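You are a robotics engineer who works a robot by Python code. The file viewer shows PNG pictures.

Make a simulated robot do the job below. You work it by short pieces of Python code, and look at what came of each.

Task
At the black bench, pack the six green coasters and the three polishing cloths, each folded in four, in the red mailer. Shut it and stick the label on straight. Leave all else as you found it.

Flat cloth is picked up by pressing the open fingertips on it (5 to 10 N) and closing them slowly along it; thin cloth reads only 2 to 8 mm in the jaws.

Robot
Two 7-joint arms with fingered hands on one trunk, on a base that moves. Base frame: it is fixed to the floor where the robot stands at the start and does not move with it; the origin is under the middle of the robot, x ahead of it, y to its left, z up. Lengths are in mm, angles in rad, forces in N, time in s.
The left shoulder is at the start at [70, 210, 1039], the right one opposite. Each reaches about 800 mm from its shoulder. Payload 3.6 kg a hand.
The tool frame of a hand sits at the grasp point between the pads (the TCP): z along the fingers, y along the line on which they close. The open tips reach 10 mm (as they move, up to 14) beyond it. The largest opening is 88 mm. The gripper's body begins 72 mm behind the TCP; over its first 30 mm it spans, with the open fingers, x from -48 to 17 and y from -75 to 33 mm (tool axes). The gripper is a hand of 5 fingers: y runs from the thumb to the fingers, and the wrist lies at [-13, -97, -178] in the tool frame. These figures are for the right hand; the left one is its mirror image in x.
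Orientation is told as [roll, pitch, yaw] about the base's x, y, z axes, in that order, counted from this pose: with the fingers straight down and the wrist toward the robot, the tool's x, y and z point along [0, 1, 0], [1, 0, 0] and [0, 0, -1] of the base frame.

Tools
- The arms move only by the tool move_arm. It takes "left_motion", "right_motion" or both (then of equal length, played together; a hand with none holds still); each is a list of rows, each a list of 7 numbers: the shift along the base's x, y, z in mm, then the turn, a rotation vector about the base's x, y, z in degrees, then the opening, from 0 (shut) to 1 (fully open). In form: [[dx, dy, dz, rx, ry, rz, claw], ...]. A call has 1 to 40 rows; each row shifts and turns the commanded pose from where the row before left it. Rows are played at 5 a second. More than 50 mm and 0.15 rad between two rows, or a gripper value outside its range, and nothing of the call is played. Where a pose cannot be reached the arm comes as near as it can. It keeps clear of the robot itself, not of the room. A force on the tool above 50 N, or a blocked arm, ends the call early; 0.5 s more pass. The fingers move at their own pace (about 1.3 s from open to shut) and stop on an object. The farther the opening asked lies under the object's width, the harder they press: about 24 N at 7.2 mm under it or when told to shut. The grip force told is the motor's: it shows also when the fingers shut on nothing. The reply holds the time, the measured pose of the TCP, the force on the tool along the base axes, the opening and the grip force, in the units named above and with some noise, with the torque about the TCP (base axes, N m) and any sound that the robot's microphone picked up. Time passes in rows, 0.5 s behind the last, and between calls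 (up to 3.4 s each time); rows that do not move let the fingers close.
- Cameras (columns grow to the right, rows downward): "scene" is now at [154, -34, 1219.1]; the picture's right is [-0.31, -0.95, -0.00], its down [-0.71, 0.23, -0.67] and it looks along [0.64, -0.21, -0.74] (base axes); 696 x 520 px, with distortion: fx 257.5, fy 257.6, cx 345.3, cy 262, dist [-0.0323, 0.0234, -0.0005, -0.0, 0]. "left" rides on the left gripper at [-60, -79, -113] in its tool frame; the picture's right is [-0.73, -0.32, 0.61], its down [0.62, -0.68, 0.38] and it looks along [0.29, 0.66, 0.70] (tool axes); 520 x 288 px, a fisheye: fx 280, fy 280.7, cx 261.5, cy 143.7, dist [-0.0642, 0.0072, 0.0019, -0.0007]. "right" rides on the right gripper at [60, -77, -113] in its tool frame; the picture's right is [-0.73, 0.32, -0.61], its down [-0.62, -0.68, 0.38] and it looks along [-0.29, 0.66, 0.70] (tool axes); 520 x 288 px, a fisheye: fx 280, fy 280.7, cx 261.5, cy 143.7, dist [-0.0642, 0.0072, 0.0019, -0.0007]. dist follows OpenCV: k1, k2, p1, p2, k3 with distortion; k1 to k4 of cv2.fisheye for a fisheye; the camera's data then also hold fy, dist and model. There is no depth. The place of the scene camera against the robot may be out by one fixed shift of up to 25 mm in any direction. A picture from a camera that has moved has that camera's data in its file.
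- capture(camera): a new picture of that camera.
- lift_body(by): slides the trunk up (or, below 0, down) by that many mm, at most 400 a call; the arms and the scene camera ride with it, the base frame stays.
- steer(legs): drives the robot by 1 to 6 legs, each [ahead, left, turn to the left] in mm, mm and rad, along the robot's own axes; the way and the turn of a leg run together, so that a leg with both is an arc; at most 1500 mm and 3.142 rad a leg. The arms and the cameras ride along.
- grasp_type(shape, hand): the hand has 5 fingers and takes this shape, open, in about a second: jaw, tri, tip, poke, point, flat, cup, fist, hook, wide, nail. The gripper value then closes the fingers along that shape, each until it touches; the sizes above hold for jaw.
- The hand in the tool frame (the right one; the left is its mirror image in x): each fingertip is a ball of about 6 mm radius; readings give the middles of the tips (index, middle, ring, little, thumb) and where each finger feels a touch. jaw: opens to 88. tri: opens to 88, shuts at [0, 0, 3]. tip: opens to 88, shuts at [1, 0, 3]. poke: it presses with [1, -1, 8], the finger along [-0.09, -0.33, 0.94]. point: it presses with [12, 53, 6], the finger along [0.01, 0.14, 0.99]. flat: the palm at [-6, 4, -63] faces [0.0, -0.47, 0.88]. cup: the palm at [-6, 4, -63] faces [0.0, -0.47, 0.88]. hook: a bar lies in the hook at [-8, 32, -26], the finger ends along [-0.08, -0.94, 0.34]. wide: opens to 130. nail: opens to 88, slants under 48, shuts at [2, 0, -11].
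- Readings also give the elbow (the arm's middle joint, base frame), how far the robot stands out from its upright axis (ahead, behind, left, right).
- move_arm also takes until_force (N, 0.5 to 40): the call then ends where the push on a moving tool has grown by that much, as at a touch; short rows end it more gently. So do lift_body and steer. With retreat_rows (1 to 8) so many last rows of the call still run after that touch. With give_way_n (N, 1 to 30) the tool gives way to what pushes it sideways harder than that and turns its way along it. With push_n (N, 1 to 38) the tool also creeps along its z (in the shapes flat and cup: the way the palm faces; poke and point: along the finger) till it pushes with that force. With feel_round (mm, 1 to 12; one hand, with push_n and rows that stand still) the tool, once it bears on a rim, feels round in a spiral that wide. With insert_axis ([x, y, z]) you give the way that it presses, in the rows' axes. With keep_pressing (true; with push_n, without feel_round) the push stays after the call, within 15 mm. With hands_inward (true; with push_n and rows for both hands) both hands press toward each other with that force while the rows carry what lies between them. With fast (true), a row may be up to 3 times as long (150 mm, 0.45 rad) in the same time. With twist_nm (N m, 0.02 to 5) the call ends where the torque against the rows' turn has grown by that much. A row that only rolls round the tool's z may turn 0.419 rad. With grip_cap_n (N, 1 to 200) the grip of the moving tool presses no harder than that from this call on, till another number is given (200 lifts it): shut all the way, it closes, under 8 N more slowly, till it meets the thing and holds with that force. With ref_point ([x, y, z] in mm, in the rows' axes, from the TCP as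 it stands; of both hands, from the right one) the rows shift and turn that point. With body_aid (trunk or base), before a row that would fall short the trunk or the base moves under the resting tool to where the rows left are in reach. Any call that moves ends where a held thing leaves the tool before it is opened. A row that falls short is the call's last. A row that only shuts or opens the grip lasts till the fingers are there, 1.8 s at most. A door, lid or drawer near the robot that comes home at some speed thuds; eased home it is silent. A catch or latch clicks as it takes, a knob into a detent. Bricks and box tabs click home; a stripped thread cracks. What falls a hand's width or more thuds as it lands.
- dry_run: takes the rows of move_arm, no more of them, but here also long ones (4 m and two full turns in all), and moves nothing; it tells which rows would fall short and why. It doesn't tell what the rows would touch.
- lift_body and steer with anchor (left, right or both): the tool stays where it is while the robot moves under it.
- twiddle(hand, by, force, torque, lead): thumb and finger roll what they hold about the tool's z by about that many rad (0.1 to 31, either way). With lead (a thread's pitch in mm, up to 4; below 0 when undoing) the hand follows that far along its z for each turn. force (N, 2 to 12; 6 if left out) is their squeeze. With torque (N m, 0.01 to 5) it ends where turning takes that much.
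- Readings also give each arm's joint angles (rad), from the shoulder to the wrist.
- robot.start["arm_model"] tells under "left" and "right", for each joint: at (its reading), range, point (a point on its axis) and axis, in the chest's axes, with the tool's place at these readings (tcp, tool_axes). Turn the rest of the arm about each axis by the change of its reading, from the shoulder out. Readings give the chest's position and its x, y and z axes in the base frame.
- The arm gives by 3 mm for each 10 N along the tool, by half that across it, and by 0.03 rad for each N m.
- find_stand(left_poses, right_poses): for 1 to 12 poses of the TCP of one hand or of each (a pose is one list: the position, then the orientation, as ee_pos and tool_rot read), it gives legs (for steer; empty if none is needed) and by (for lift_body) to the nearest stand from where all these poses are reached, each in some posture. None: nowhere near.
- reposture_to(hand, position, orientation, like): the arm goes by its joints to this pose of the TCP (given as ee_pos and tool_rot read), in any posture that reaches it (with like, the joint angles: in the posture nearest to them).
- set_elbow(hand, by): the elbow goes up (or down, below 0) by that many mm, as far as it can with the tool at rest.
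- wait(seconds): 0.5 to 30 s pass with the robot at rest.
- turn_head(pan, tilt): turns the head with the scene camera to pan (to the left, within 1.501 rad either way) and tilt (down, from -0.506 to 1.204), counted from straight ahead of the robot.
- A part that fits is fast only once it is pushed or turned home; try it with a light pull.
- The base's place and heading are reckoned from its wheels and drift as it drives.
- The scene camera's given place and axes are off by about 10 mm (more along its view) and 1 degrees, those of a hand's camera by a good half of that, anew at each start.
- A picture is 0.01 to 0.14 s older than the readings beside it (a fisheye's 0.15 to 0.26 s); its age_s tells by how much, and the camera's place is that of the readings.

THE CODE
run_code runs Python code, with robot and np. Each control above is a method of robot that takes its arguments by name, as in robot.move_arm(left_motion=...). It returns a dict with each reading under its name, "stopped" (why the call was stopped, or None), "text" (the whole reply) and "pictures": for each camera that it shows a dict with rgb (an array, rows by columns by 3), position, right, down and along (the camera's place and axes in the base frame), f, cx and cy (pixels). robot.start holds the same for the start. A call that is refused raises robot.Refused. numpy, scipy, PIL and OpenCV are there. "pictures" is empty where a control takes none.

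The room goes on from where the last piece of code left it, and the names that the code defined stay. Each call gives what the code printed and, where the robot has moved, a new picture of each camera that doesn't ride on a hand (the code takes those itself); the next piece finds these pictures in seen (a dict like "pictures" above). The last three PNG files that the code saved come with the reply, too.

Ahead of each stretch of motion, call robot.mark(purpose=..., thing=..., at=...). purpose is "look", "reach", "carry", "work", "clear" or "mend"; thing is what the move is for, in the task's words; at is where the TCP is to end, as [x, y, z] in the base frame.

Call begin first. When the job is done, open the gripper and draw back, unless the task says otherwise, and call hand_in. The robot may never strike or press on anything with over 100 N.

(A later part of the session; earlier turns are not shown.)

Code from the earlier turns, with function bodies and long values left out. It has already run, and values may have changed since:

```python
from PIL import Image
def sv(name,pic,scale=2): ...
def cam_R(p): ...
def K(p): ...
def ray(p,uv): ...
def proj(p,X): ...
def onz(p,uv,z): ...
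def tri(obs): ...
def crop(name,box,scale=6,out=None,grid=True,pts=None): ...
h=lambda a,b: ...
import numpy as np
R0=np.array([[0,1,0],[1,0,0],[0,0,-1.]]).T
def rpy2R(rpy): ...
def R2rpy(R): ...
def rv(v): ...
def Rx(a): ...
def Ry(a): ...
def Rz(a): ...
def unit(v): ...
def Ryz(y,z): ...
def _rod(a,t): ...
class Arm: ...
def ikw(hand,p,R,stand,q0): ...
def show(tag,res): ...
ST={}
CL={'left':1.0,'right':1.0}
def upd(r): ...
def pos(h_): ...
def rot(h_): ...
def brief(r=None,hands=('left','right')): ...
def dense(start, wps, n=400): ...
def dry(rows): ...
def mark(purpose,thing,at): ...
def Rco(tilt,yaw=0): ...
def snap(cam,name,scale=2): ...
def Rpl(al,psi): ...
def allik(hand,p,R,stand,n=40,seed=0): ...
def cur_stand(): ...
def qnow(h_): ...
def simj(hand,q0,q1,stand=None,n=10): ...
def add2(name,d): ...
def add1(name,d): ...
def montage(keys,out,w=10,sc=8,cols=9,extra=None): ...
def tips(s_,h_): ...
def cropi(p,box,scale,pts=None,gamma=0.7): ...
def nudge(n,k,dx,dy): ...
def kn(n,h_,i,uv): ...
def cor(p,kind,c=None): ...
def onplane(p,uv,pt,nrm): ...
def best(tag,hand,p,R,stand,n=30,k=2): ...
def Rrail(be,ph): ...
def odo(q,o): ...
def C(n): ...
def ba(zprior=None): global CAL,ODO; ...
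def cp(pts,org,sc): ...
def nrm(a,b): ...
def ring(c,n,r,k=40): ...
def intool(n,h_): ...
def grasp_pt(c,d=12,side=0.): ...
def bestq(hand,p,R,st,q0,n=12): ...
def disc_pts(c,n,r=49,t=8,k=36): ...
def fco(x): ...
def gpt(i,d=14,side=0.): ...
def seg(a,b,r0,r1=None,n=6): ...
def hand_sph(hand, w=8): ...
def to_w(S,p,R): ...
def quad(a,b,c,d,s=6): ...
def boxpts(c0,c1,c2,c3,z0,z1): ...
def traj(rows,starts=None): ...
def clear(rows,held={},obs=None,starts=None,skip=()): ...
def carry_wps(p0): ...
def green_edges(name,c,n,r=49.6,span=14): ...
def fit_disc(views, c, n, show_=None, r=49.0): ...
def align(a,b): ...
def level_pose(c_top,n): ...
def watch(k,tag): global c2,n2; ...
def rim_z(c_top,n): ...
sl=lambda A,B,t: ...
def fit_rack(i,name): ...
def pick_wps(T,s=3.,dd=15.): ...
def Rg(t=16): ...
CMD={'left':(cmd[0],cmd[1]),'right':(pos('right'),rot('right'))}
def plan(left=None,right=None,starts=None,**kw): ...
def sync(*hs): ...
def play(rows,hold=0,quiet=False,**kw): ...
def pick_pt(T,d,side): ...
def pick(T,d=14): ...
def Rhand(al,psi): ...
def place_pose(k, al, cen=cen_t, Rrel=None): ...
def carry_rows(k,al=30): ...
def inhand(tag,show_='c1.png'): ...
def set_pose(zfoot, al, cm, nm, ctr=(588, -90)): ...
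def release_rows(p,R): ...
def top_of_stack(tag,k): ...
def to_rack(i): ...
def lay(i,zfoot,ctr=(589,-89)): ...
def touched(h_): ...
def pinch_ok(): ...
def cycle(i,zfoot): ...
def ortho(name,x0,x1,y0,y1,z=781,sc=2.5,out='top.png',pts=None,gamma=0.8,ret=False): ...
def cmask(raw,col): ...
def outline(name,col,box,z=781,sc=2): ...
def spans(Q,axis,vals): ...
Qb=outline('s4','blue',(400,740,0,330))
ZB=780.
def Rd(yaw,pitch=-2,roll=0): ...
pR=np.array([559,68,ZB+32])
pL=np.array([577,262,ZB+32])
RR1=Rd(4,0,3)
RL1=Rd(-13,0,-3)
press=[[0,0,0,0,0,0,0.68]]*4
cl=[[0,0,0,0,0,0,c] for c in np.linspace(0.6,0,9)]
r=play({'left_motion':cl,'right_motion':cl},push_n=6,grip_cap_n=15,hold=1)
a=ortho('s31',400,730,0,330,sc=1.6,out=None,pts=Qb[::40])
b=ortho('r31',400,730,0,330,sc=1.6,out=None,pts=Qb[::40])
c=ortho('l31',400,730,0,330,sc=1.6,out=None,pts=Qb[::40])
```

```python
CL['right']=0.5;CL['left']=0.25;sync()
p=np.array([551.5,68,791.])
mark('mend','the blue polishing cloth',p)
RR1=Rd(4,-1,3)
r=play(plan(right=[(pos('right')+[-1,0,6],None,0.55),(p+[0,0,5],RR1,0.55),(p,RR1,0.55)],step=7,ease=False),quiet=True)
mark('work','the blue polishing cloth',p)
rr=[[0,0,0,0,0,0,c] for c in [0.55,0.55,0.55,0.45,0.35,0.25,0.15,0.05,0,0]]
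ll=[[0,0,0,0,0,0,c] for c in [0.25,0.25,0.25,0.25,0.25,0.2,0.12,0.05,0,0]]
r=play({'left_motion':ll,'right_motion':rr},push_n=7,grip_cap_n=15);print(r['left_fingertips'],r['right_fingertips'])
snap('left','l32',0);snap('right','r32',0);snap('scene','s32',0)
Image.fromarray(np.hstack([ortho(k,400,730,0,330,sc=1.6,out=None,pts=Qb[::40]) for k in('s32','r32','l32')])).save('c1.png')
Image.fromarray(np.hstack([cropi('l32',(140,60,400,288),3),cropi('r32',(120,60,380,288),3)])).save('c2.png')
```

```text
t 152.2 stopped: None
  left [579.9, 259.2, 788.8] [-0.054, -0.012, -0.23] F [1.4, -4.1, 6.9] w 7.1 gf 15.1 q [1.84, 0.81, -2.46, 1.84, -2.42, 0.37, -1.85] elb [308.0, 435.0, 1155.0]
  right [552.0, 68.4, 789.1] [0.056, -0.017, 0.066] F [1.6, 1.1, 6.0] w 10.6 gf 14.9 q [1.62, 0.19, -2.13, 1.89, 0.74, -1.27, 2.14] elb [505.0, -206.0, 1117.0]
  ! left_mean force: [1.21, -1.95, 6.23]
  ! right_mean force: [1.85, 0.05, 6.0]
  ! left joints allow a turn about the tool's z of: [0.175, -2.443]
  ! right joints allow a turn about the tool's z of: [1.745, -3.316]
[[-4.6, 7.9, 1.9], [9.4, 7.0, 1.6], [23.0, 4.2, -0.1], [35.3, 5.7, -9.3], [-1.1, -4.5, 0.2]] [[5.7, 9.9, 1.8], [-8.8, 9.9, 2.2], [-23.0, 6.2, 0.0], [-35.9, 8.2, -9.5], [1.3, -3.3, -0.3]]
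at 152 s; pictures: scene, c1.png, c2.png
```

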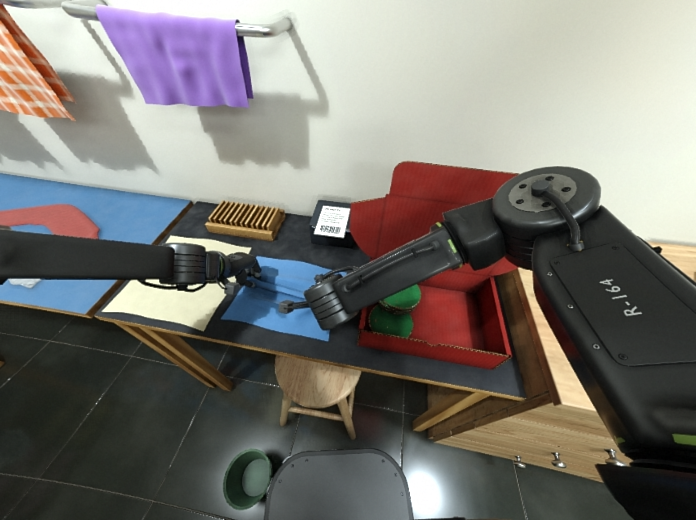

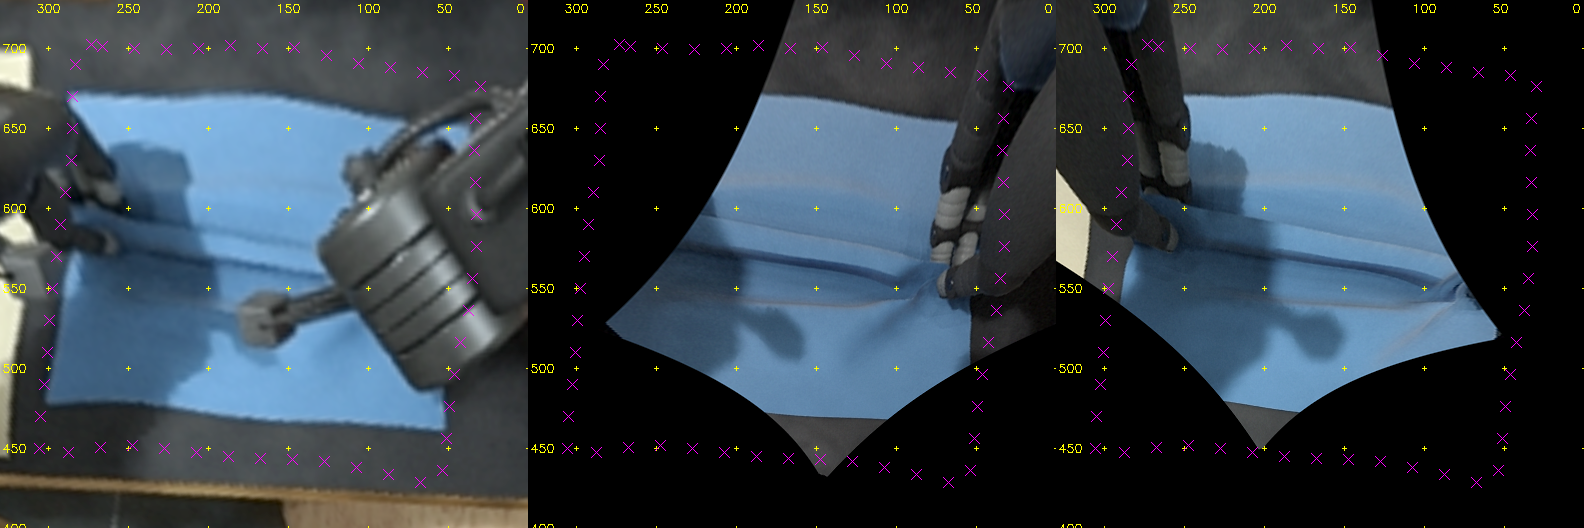

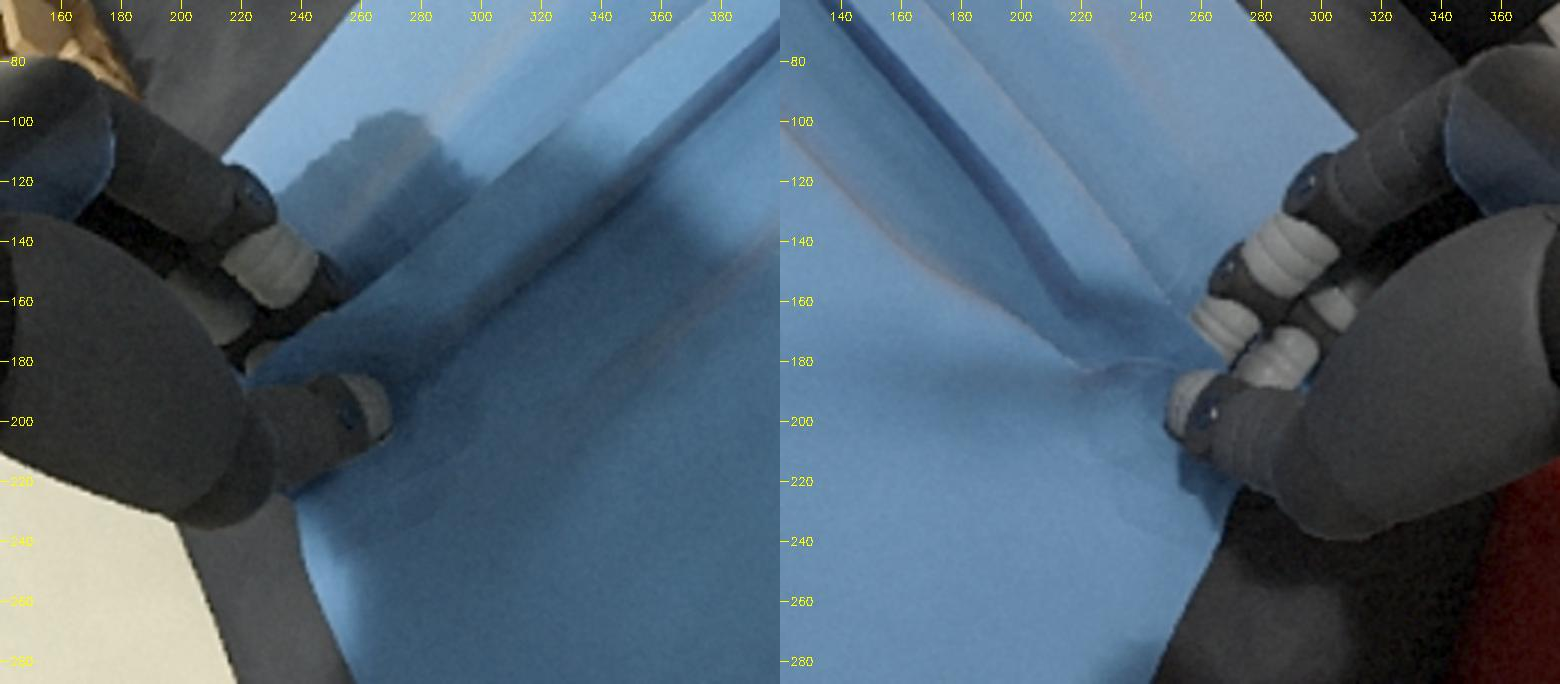

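```python
sync()
mark('work','the blue polishing cloth',pos('right')+[0,0,45])
r=play(plan(left=[(pos('left')+[0,0,47],None,0)],right=[(pos('right')+[0,0,47],None,0)],step=14))
def look(tag,lbox=(100,0,520,288),sbox=(190,200,380,370),sc=2):
    snap('left','l'+tag,0);snap('right','r'+tag,0);snap('scene','s'+tag,0)
    Image.fromarray(np.hstack([cropi('l'+tag,(0,0,520,288),sc,None,.8)[:,int(80*sc):],cropi('r'+tag,(0,0,520,288),sc,None,.8)[:,:int(440*sc)]])).save('c2.png')
    Image.fromarray(cropi('s'+tag,sbox,5,None,0.8)).save('c1.png')
look('33')
```

```text
left is off its command by [-0.8  1.3 -5.5]
   right is off its command by [-0.3  0.2 -2.8]
t 153.8 stopped: None
  left [579.1, 260.5, 830.3] [-0.054, -0.005, -0.229] F [0.2, -2.5, -3.8] w 3.2 gf 14.9 q [1.93, 0.87, -2.42, 1.91, -2.18, 0.45, -2.08] elb [289.0, 445.0, 1172.0]
  right [551.7, 68.6, 833.3] [0.054, -0.014, 0.068] F [-0.1, 0.7, -1.6] w 5.5 gf 14.8 q [1.7, 0.23, -2.07, 1.96, 0.84, -1.3, 2.1] elb [505.0, -216.0, 1146.0]
  ! left joints allow a turn about the tool's z of: [0.175, -2.269]
  ! right joints allow a turn about the tool's z of: [1.745, -1.396]
at 154 s; pictures: scene, c2.png, c1.png
```

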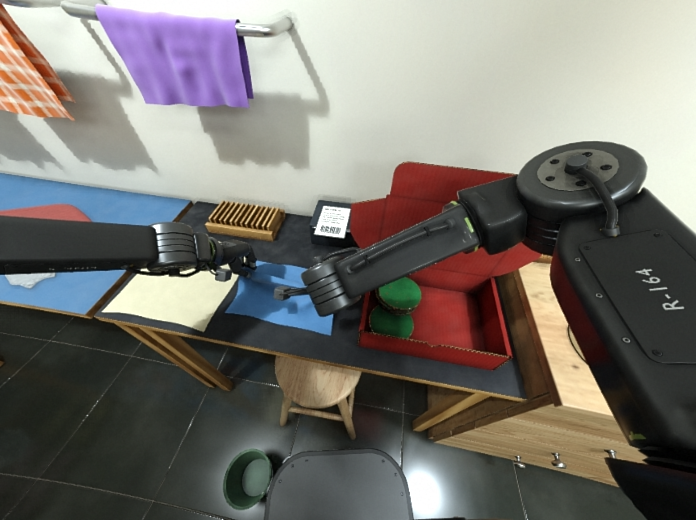

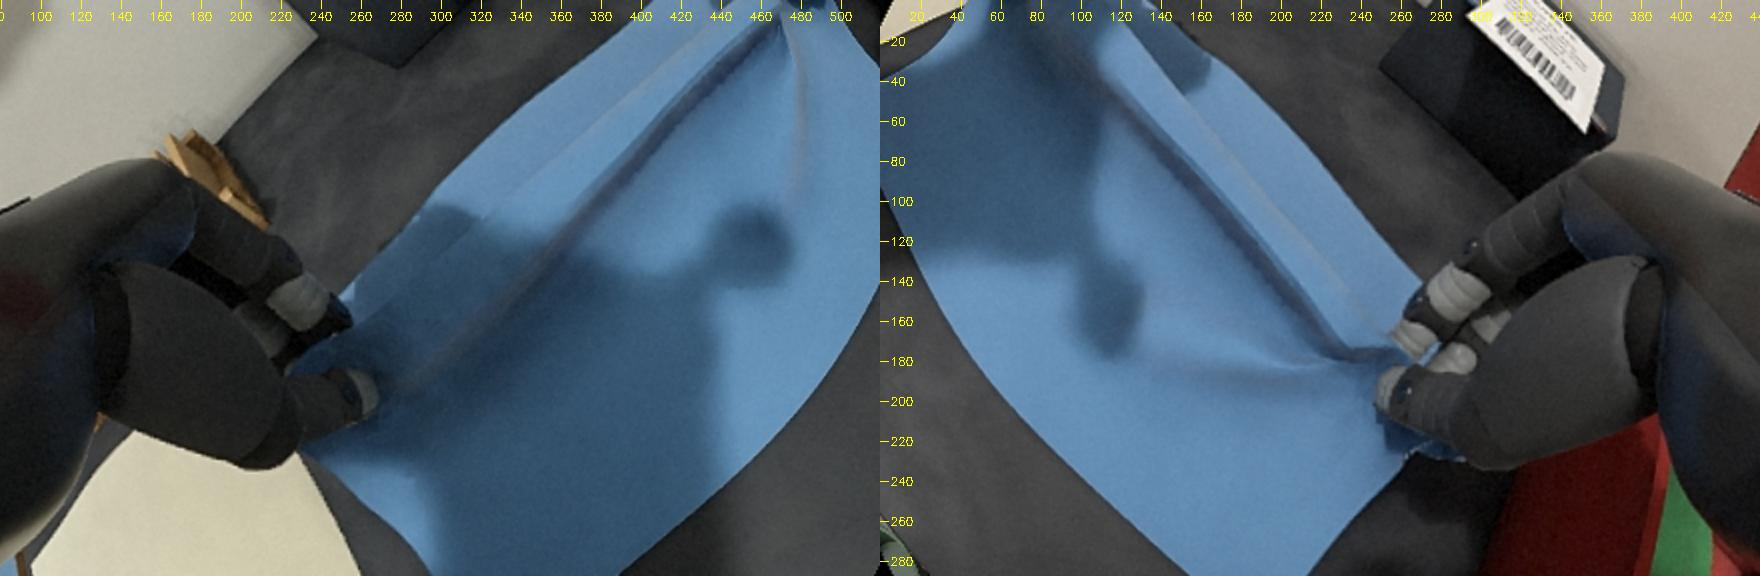

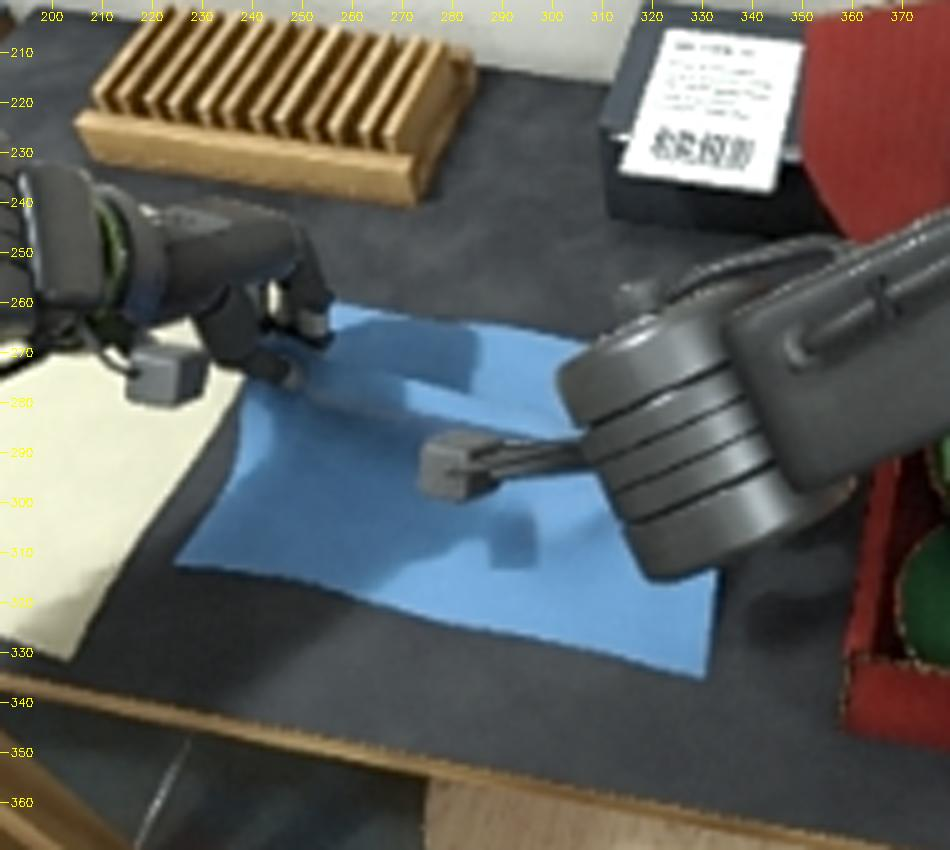

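```python
sync()
tl=np.array([583,261,912.]);tr=np.array([563,68,912.])
rows=plan(left=[(tl,None,0)],right=[(tr,Rd(8,0,3),0)],step=22);dry(rows)
mark('work','the blue polishing cloth',tr)
r=play(rows,hold=1)
look('34')
```

```text
6 rows; every row is in reach
left fingertips at the last pose, as now bent (base frame): [[590.0, 254.0, 910.0], [590.0, 269.0, 910.0], [591.0, 283.0, 911.0], [595.0, 296.0, 921.0], [581.0, 261.0, 912.0]]
right fingertips at the last pose, as now bent (base frame): [[571.0, 74.0, 909.0], [572.0, 60.0, 909.0], [570.0, 45.0, 909.0], [573.0, 32.0, 920.0], [559.0, 69.0, 911.0]]
t 155.8 stopped: None
  left [582.8, 261.4, 912.3] [-0.054, -0.005, -0.229] F [0.5, -2.0, -3.8] w 1.4 gf 15.2 q [1.97, 1.0, -2.15, 1.96, -1.85, 0.69, -2.42] elb [258.0, 462.0, 1174.0]
  right [562.8, 68.5, 911.7] [0.052, -0.003, 0.136] F [0.6, 0.2, -1.2] w 5.3 gf 15.0 q [1.93, 0.28, -2.02, 2.0, 1.05, -1.22, 1.94] elb [491.0, -233.0, 1211.0]
  ! left joints allow a turn about the tool's z of: [0.175, -2.094]
  ! right joints allow a turn about the tool's z of: [1.396, -1.047]
at 157 s; pictures: scene, c2.png, c1.png
```

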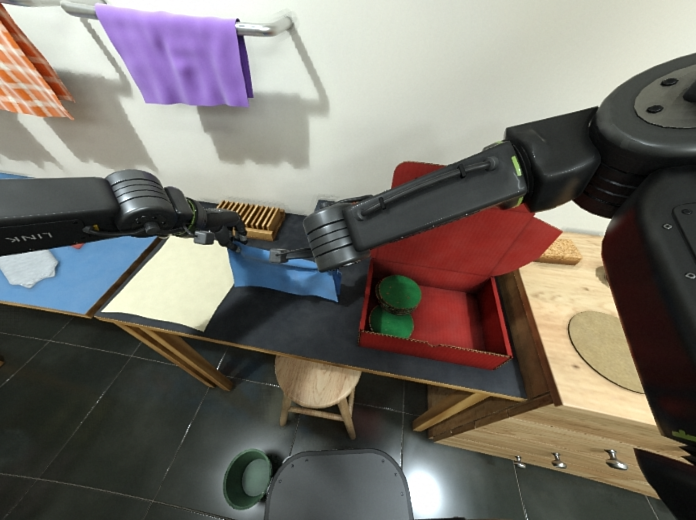

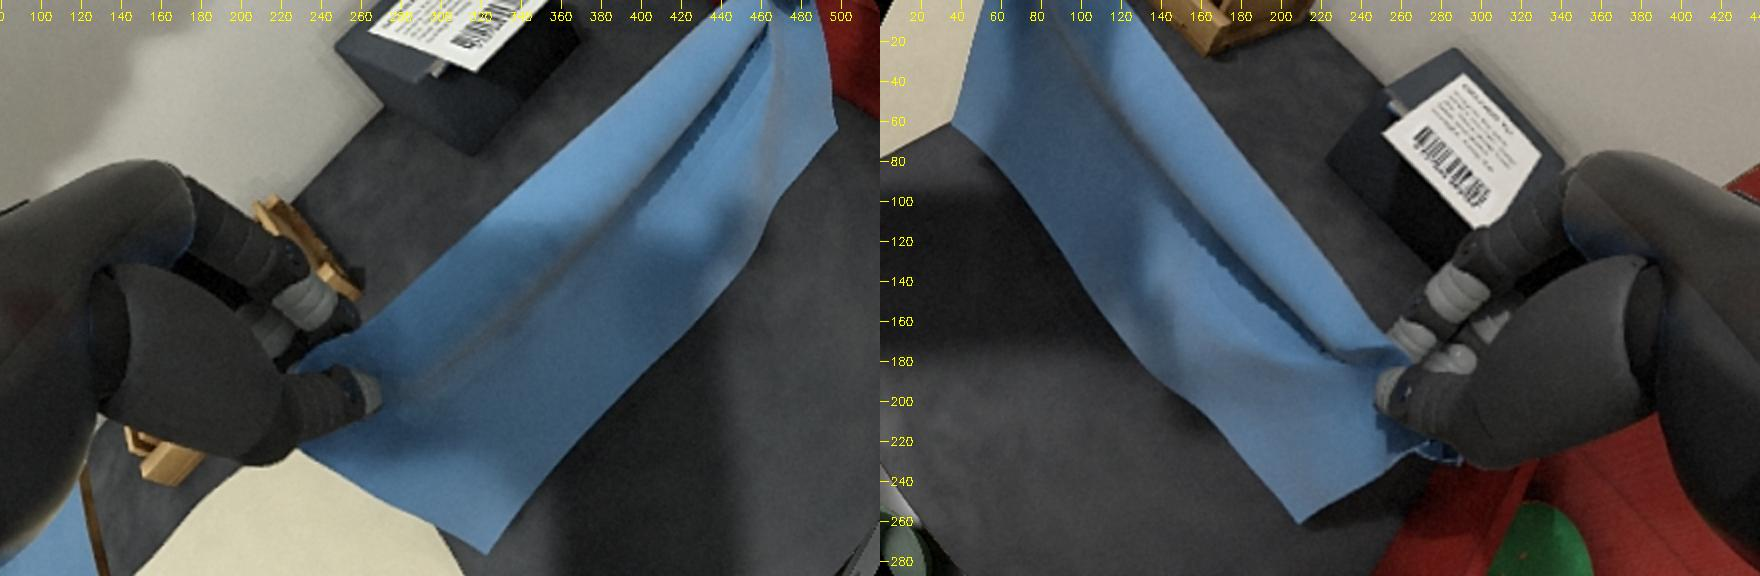

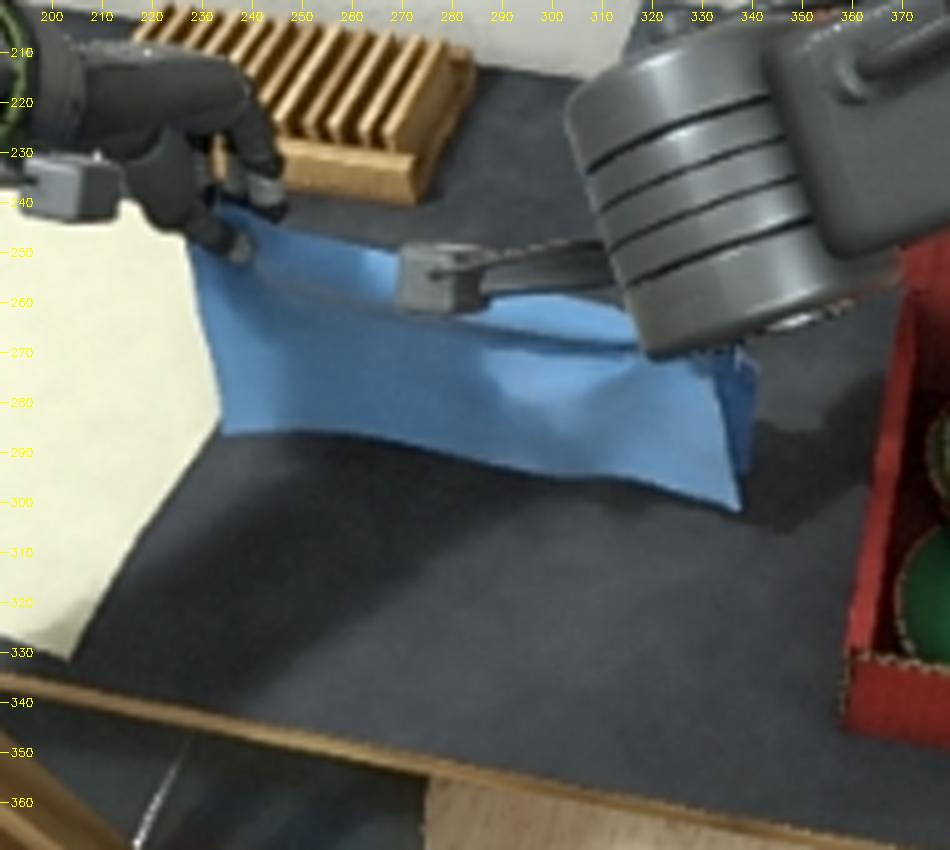

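```python
print('near left',tri([(C('s34'),(234.3,286.3)),(C('l34'),(323,276.5)),(C('r34'),(36,61))]))
print('near right',tri([(C('s34'),(337.5,301.5)),(C('l34'),(498.5,63)),(C('r34'),(209,261.5))]))
print('far right',onplane(C('s34'),(339,293.5),[0,42,0],[0,1,0]))
add1('r34',dict(lNL=(251.5,65.5),lFL=(291.5,36.5),lFR=(330.5,77)));add1('l34',dict(lNR=(318,35)))
def drag_wps(p0,dirn,L,R0_,R1_,zend=794):
    prof=[(0,L+3),(32,L*.93),(68,L*.70),(100,L*.38),(124,zend-ZB)]
    return [(np.array([*(p0[:2]+dirn*d),ZB+z]),sl(R0_,R1_,d/124),0) for d,z in prof]
dirn=np.array([-0.996,0.09])
Lw=drag_wps(np.array([606,266]),dirn,116,rot('left'),rot('left'));Rw=drag_wps(np.array([586,73]),dirn,116,rot('right'),Rd(12,2,3))
rows=plan(left=Lw,right=Rw,step=18);dry(rows);clear(rows);
```

```text
near left (array([555.9, 293.2, 799.8]), array([1.1, 1.1, 1.4]))
near right (array([541.5,  43.6, 816.4]), array([1. , 0.5, 0.6]))
far right [550.8  42.  833.3]
13 rows; every row is in reach
left fingertips at the last pose, as now bent (base frame): [[489.0, 270.0, 791.0], [490.0, 285.0, 792.0], [489.0, 300.0, 793.0], [494.0, 312.0, 803.0], [480.0, 276.0, 793.0]]
right fingertips at the last pose, as now bent (base frame): [[470.0, 91.0, 790.0], [472.0, 77.0, 791.0], [471.0, 61.0, 791.0], [475.0, 49.0, 801.0], [458.0, 85.0, 793.0]]
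   near ('right', 'bench') 4 mm at row 13 [469.0, 77.0, 790.0]
   near ('left', 'bench') 5 mm at row 13 [489.0, 285.0, 791.0]
   near ('right', 'lid') 17 mm at row 2 [621.0, 40.0, 931.0]
at 157 s; pictures: scene
```

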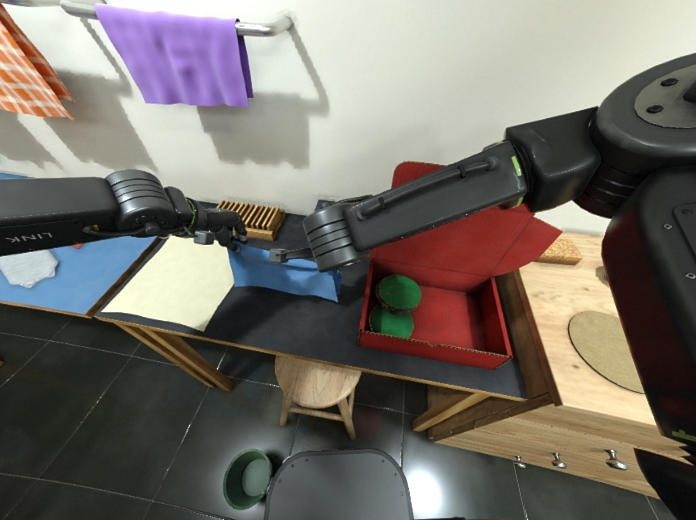

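```python
def drag_wps(p0,dirn,L,R0_,R1_,zend=794,D=118,z0=None):
    z0=ZB if z0 is None else z0
    prof=[(0,L+5),(.25,L*.93),(.55,L*.70),(.81,L*.38),(1,zend-z0)]
    return [(np.array([*(p0[:2]+dirn*d*D),z0+z]),sl(R0_,R1_,d),0) for d,z in prof]
dirn=np.array([0.997,-0.07])
Lw=drag_wps(np.array([500,269]),dirn,112,rot('left'),Rd(-11,0,-3));Rw=drag_wps(np.array([485,75.5]),dirn,100,Rd(12,2,3),Rd(4,0,3))
rows=plan(left=Lw,right=Rw,step=[24,16,16,16,14]);d=dry(rows);rep=clear(rows)
if 'fall short' not in d['text']:
    mark('work','the blue polishing cloth',Rw[-1][0])
    r=play(rows)
    look('35')
```

```text
16 rows; every row is in reach
left fingertips at the last pose, as now bent (base frame): [[624.0, 253.0, 791.0], [624.0, 269.0, 792.0], [623.0, 283.0, 793.0], [628.0, 296.0, 803.0], [615.0, 259.0, 793.0]]
right fingertips at the last pose, as now bent (base frame): [[611.0, 73.0, 791.0], [611.0, 59.0, 791.0], [608.0, 44.0, 791.0], [610.0, 31.0, 802.0], [599.0, 69.0, 793.0]]
   near ('right', 'bench') 4 mm at row 16 [608.0, 59.0, 790.0]
   near ('left', 'bench') 5 mm at row 16 [624.0, 269.0, 791.0]
   near ('right', 'lid') 29 mm at row 15 [620.0, 30.0, 861.0]
t 160.5 stopped: None
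  left [617.2, 260.9, 794.3] [-0.052, 0.0, -0.197] F [0.0, -3.0, -3.2] w 1.4 gf 15.3 q [1.64, 0.84, -2.13, 1.7, -2.12, 0.51, -2.25] elb [309.0, 438.0, 1116.0]
  right [602.4, 67.4, 794.6] [0.056, 0.003, 0.073] F [0.2, 0.6, 2.2] w 4.8 gf 14.7 q [1.64, 0.22, -2.12, 1.75, 0.81, -1.14, 1.98] elb [506.0, -216.0, 1122.0]
  ! left joints allow a turn about the tool's z of: [0.175, -2.094]
  ! right joints allow a turn about the tool's z of: [1.396, -1.222]
at 160 s; pictures: scene, c2.png, c1.png
```

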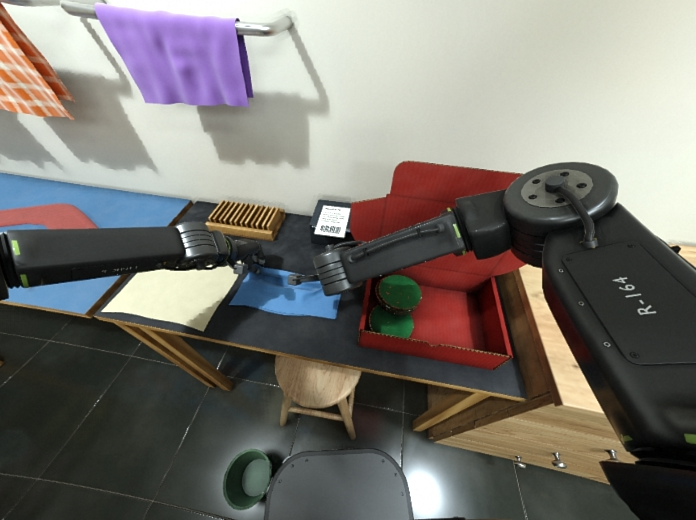

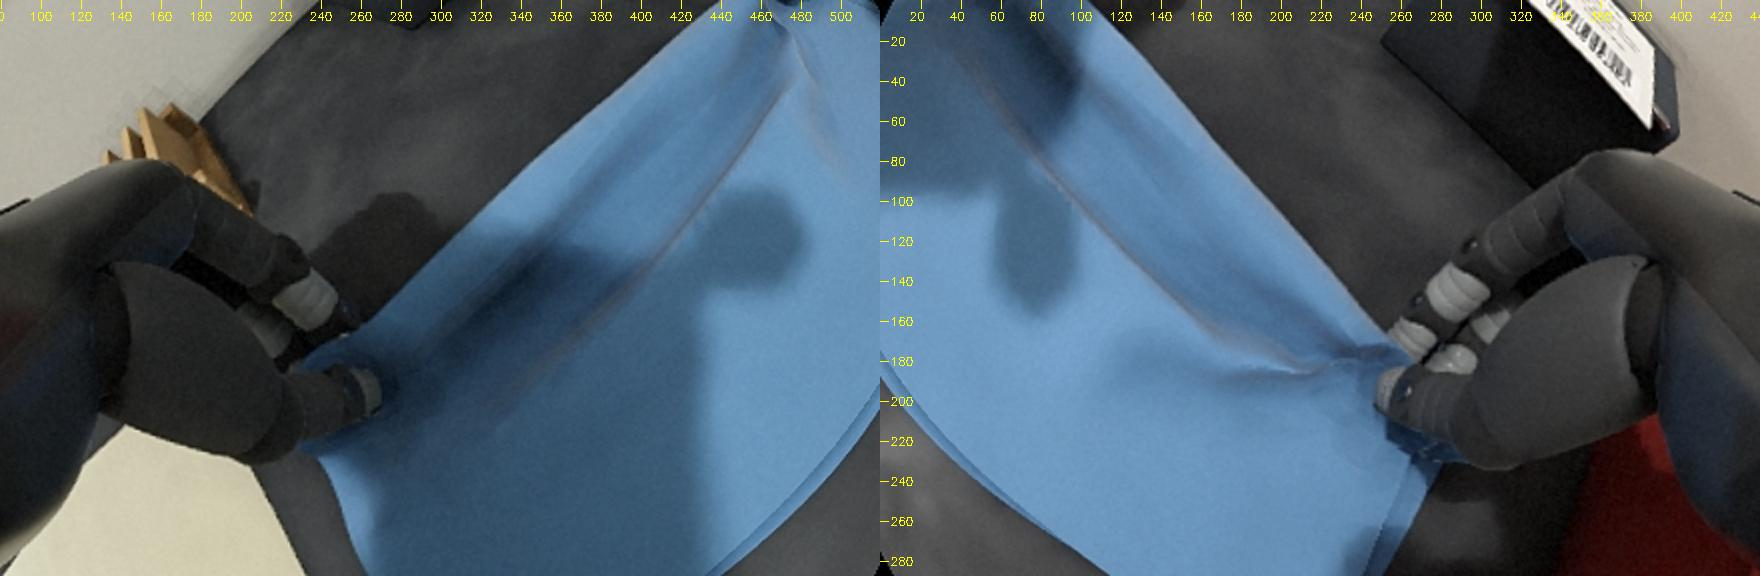

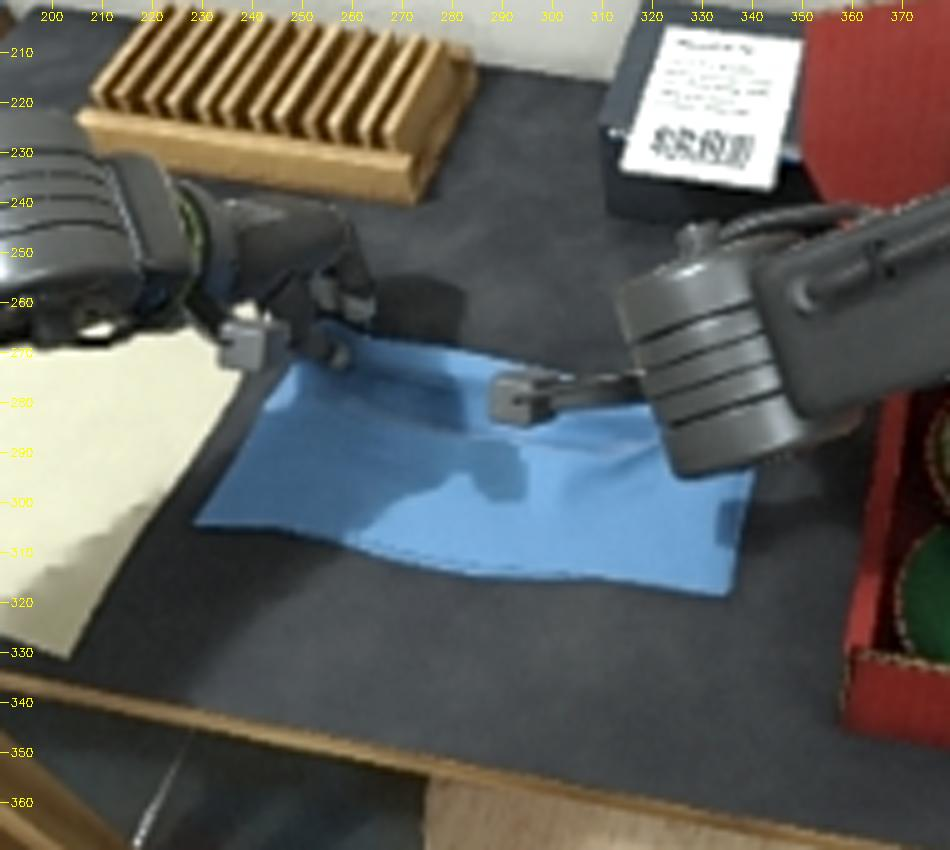

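```python
pl,pr=CMD['left'][0],CMD['right'][0]
Lw=[(pl+[6,0,1],None,0.2),(pl+[13,0,8],None,0.38),(pl+[10,8,50],None,0.45),(pl+[-20,70,100],None,0.5)]
Rw=[(pr+[6,0,1],None,0.2),(pr+[12,2,8],None,0.38),(pr+[4,14,48],Rd(10,0,2),0.45),(pr+[-25,55,70],Rd(38,0,2),0.55)]
rows=plan(left=Lw,right=Rw,step=[8,10,25,35]);d=dry(rows);rep=clear(rows)
mark('clear','the blue polishing cloth',Rw[-1][0])
r=play(rows)
look('36')
Q=outline('s36','blue',(420,700,0,320),z=784)
ortho('s36',420,700,0,330,z=784,sc=3);
```

```text
9 rows; every row is in reach
left fingertips at the last pose, as now bent (base frame): [[604.0, 323.0, 891.0], [604.0, 339.0, 892.0], [603.0, 353.0, 893.0], [608.0, 366.0, 902.0], [595.0, 329.0, 893.0]]
right fingertips at the last pose, as now bent (base frame): [[582.0, 132.0, 861.0], [590.0, 119.0, 860.0], [596.0, 106.0, 862.0], [604.0, 97.0, 872.0], [573.0, 121.0, 863.0]]
   near ('left', 'bench') 5 mm at row 1 [632.0, 268.0, 791.0]
   near ('right', 'bench') 5 mm at row 1 [614.0, 59.0, 791.0]
   near ('right', 'lid') 6 mm at row 4 [632.0, 43.0, 902.0]
t 162.8 stopped: None
  left [597.4, 330.9, 893.8] [-0.052, -0.002, -0.197] F [0.5, -1.7, -3.6] w 42.8 gf 0.0 q [1.91, 1.07, -2.15, 1.78, -1.69, 0.63, -2.71] elb [243.0, 472.0, 1158.0]
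  right [578.1, 122.2, 864.0] [0.03, -0.002, 0.661] F [0.3, 0.9, 0.0] w 47.6 gf 0.0 q [1.8, 0.23, -2.06, 1.79, 0.97, -0.83, 1.43] elb [501.0, -216.0, 1172.0]
  ! left joints allow a turn about the tool's z of: [0.0, -2.094]
  ! right joints allow a turn about the tool's z of: [1.571, -0.524]
blue area 29320 rect centre 573.9 167.3 size 253 x 136 angle 87.6
at 163 s; pictures: scene, c2.png, c1.png, top.png
```

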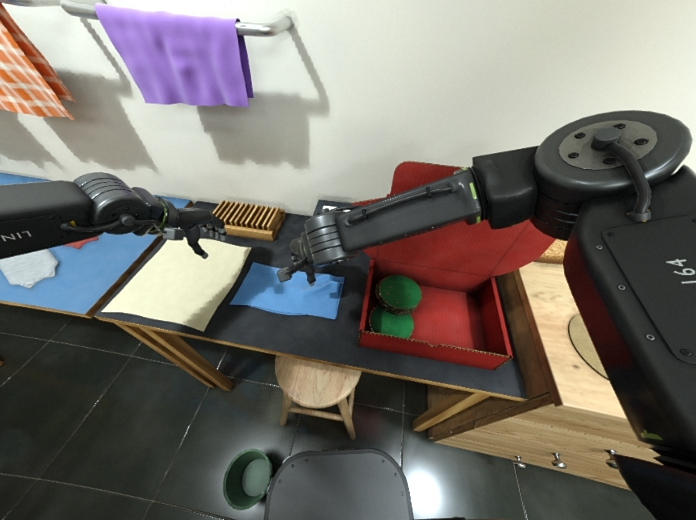

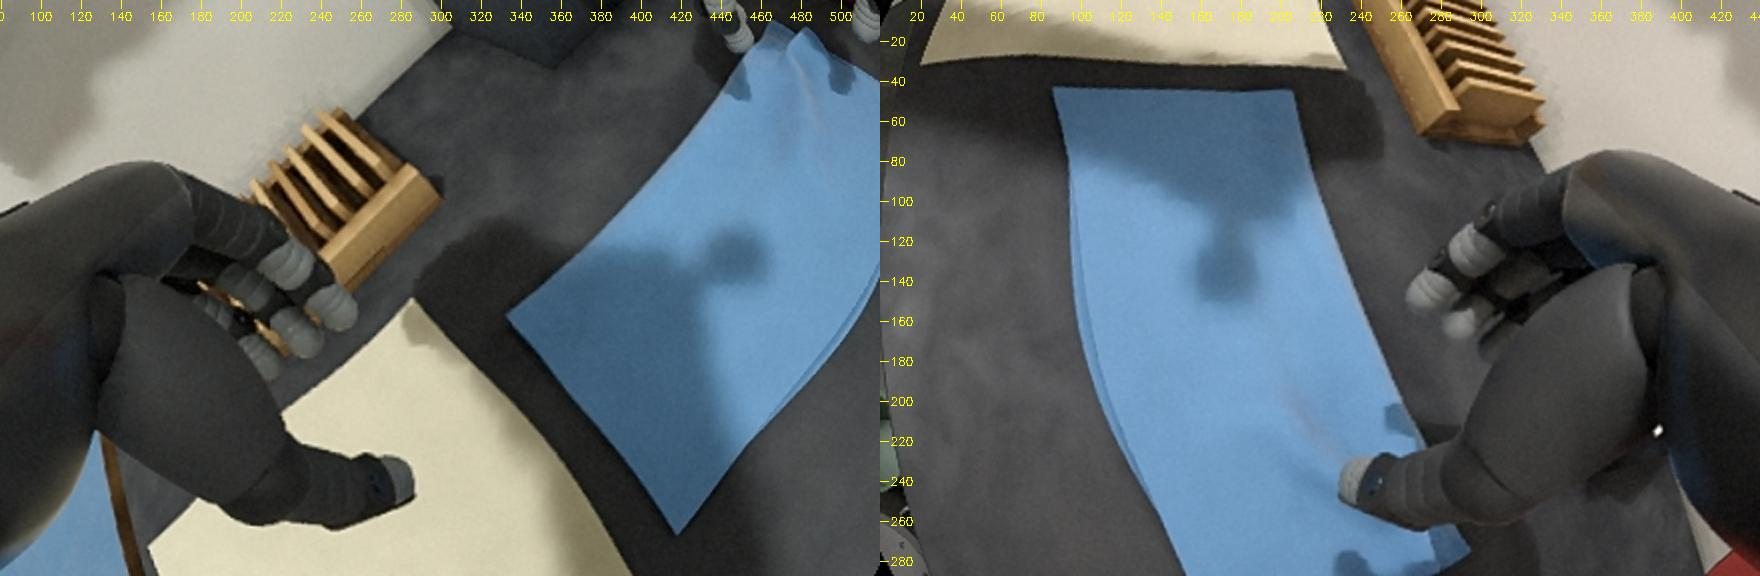

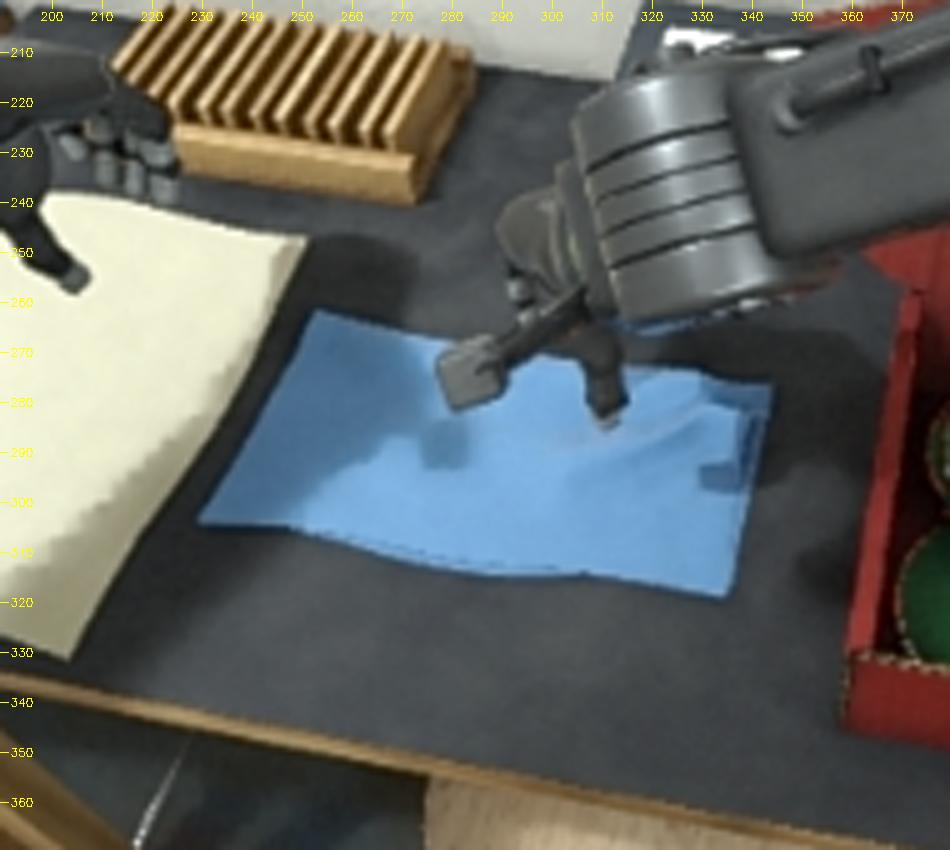

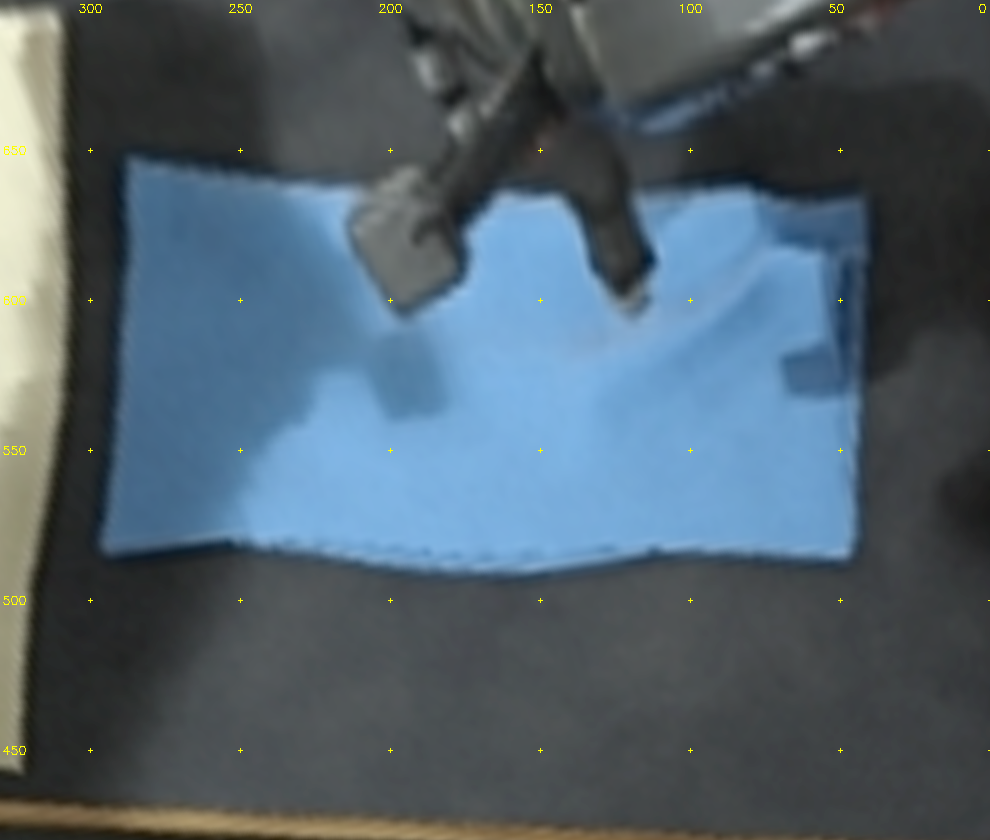

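```python
def close_on(hands,c0,push=7,cap=15,n=6):
    # press, then close slowly; go on if the call ends early
    seq=[c0]*3+list(np.linspace(c0,0,n+1)[1:])+[0]
    r=play({h_+'_motion':[[0,0,0,0,0,0,c] for c in seq] for h_ in hands},push_n=push,grip_cap_n=cap)
    k=0
    while r['stopped'] and k<2:
        k+=1;w={h_:min(c0,ST[h_+'_grip_width']/88) for h_ in hands}
        r=play({h_+'_motion':[[0,0,0,0,0,0,w[h_]*f] for f in(.75,.5,.25,0,0)] for h_ in hands},push_n=push,grip_cap_n=cap)
    for h_ in hands:print(h_,r[h_+'_fingertips'])
    return r
R2=Rd(88,-0.7,0)@np.eye(3);R2=Rz(88)@Rx(3)@Ry(-0.7)@R0
pc=np.array([571,168,794.])
rows=plan(right=[(pc+[0,-8,45],Rz(70)@Rx(3)@R0,0.66),(pc+[0,0,14],R2,0.68),(pc,R2,0.68)],step=[30,20,10]);d=dry(rows);clear(rows)
if 'fall short' not in d['text']:
    mark('reach','the blue polishing cloth',pc)
    r=play(rows)
    mark('work','the blue polishing cloth',pc)
    close_on(['right'],0.68)
    look('37')
    ortho('s37',420,700,0,330,z=784,sc=3,pts=Q[::30]);
```

```text
10 rows; every row is in reach
right fingertips at the last pose, as now bent (base frame): [[567.0, 198.0, 791.0], [581.0, 198.0, 791.0], [595.0, 198.0, 792.0], [608.0, 199.0, 802.0], [570.0, 137.0, 791.0]]
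   near ('right', 'bench') 5 mm at row 10 [582.0, 203.0, 791.0]
   near ('right', 'lid') 21 mm at row 10 [589.0, 68.0, 970.0]
t 165.1 stopped: None
  right [571.0, 168.3, 793.9] [0.058, -0.011, 1.538] F [0.5, 2.8, 1.9] w 58.7 gf 0.0 q [1.44, 0.17, -1.86, 1.32, 1.79, -0.61, -0.34] elb [501.0, -195.0, 1068.0]
  ! right joints allow a turn about the tool's z of: [0.0, -0.873]
t 169.1 stopped: None
  right [570.9, 168.6, 792.6] [0.056, -0.012, 1.536] F [-0.4, 3.9, 8.8] w 0.0 gf 0.3 q [1.44, 0.17, -1.86, 1.32, 1.78, -0.61, -0.34] elb [501.0, -195.0, 1066.0]
  ! left_mean force: [0.12, -1.64, -3.31]
  ! right_mean force: [0.27, 3.08, 6.17]
  ! right joints allow a turn about the tool's z of: [0.0, -0.873]
right [[6.6, 3.1, 3.8], [-9.1, 5.3, 4.3], [-23.0, 3.1, 0.8], [-36.5, 0.9, -10.7], [0.1, -9.5, 3.8]]
at 170 s; pictures: scene, c2.png, c1.png, top.png
```

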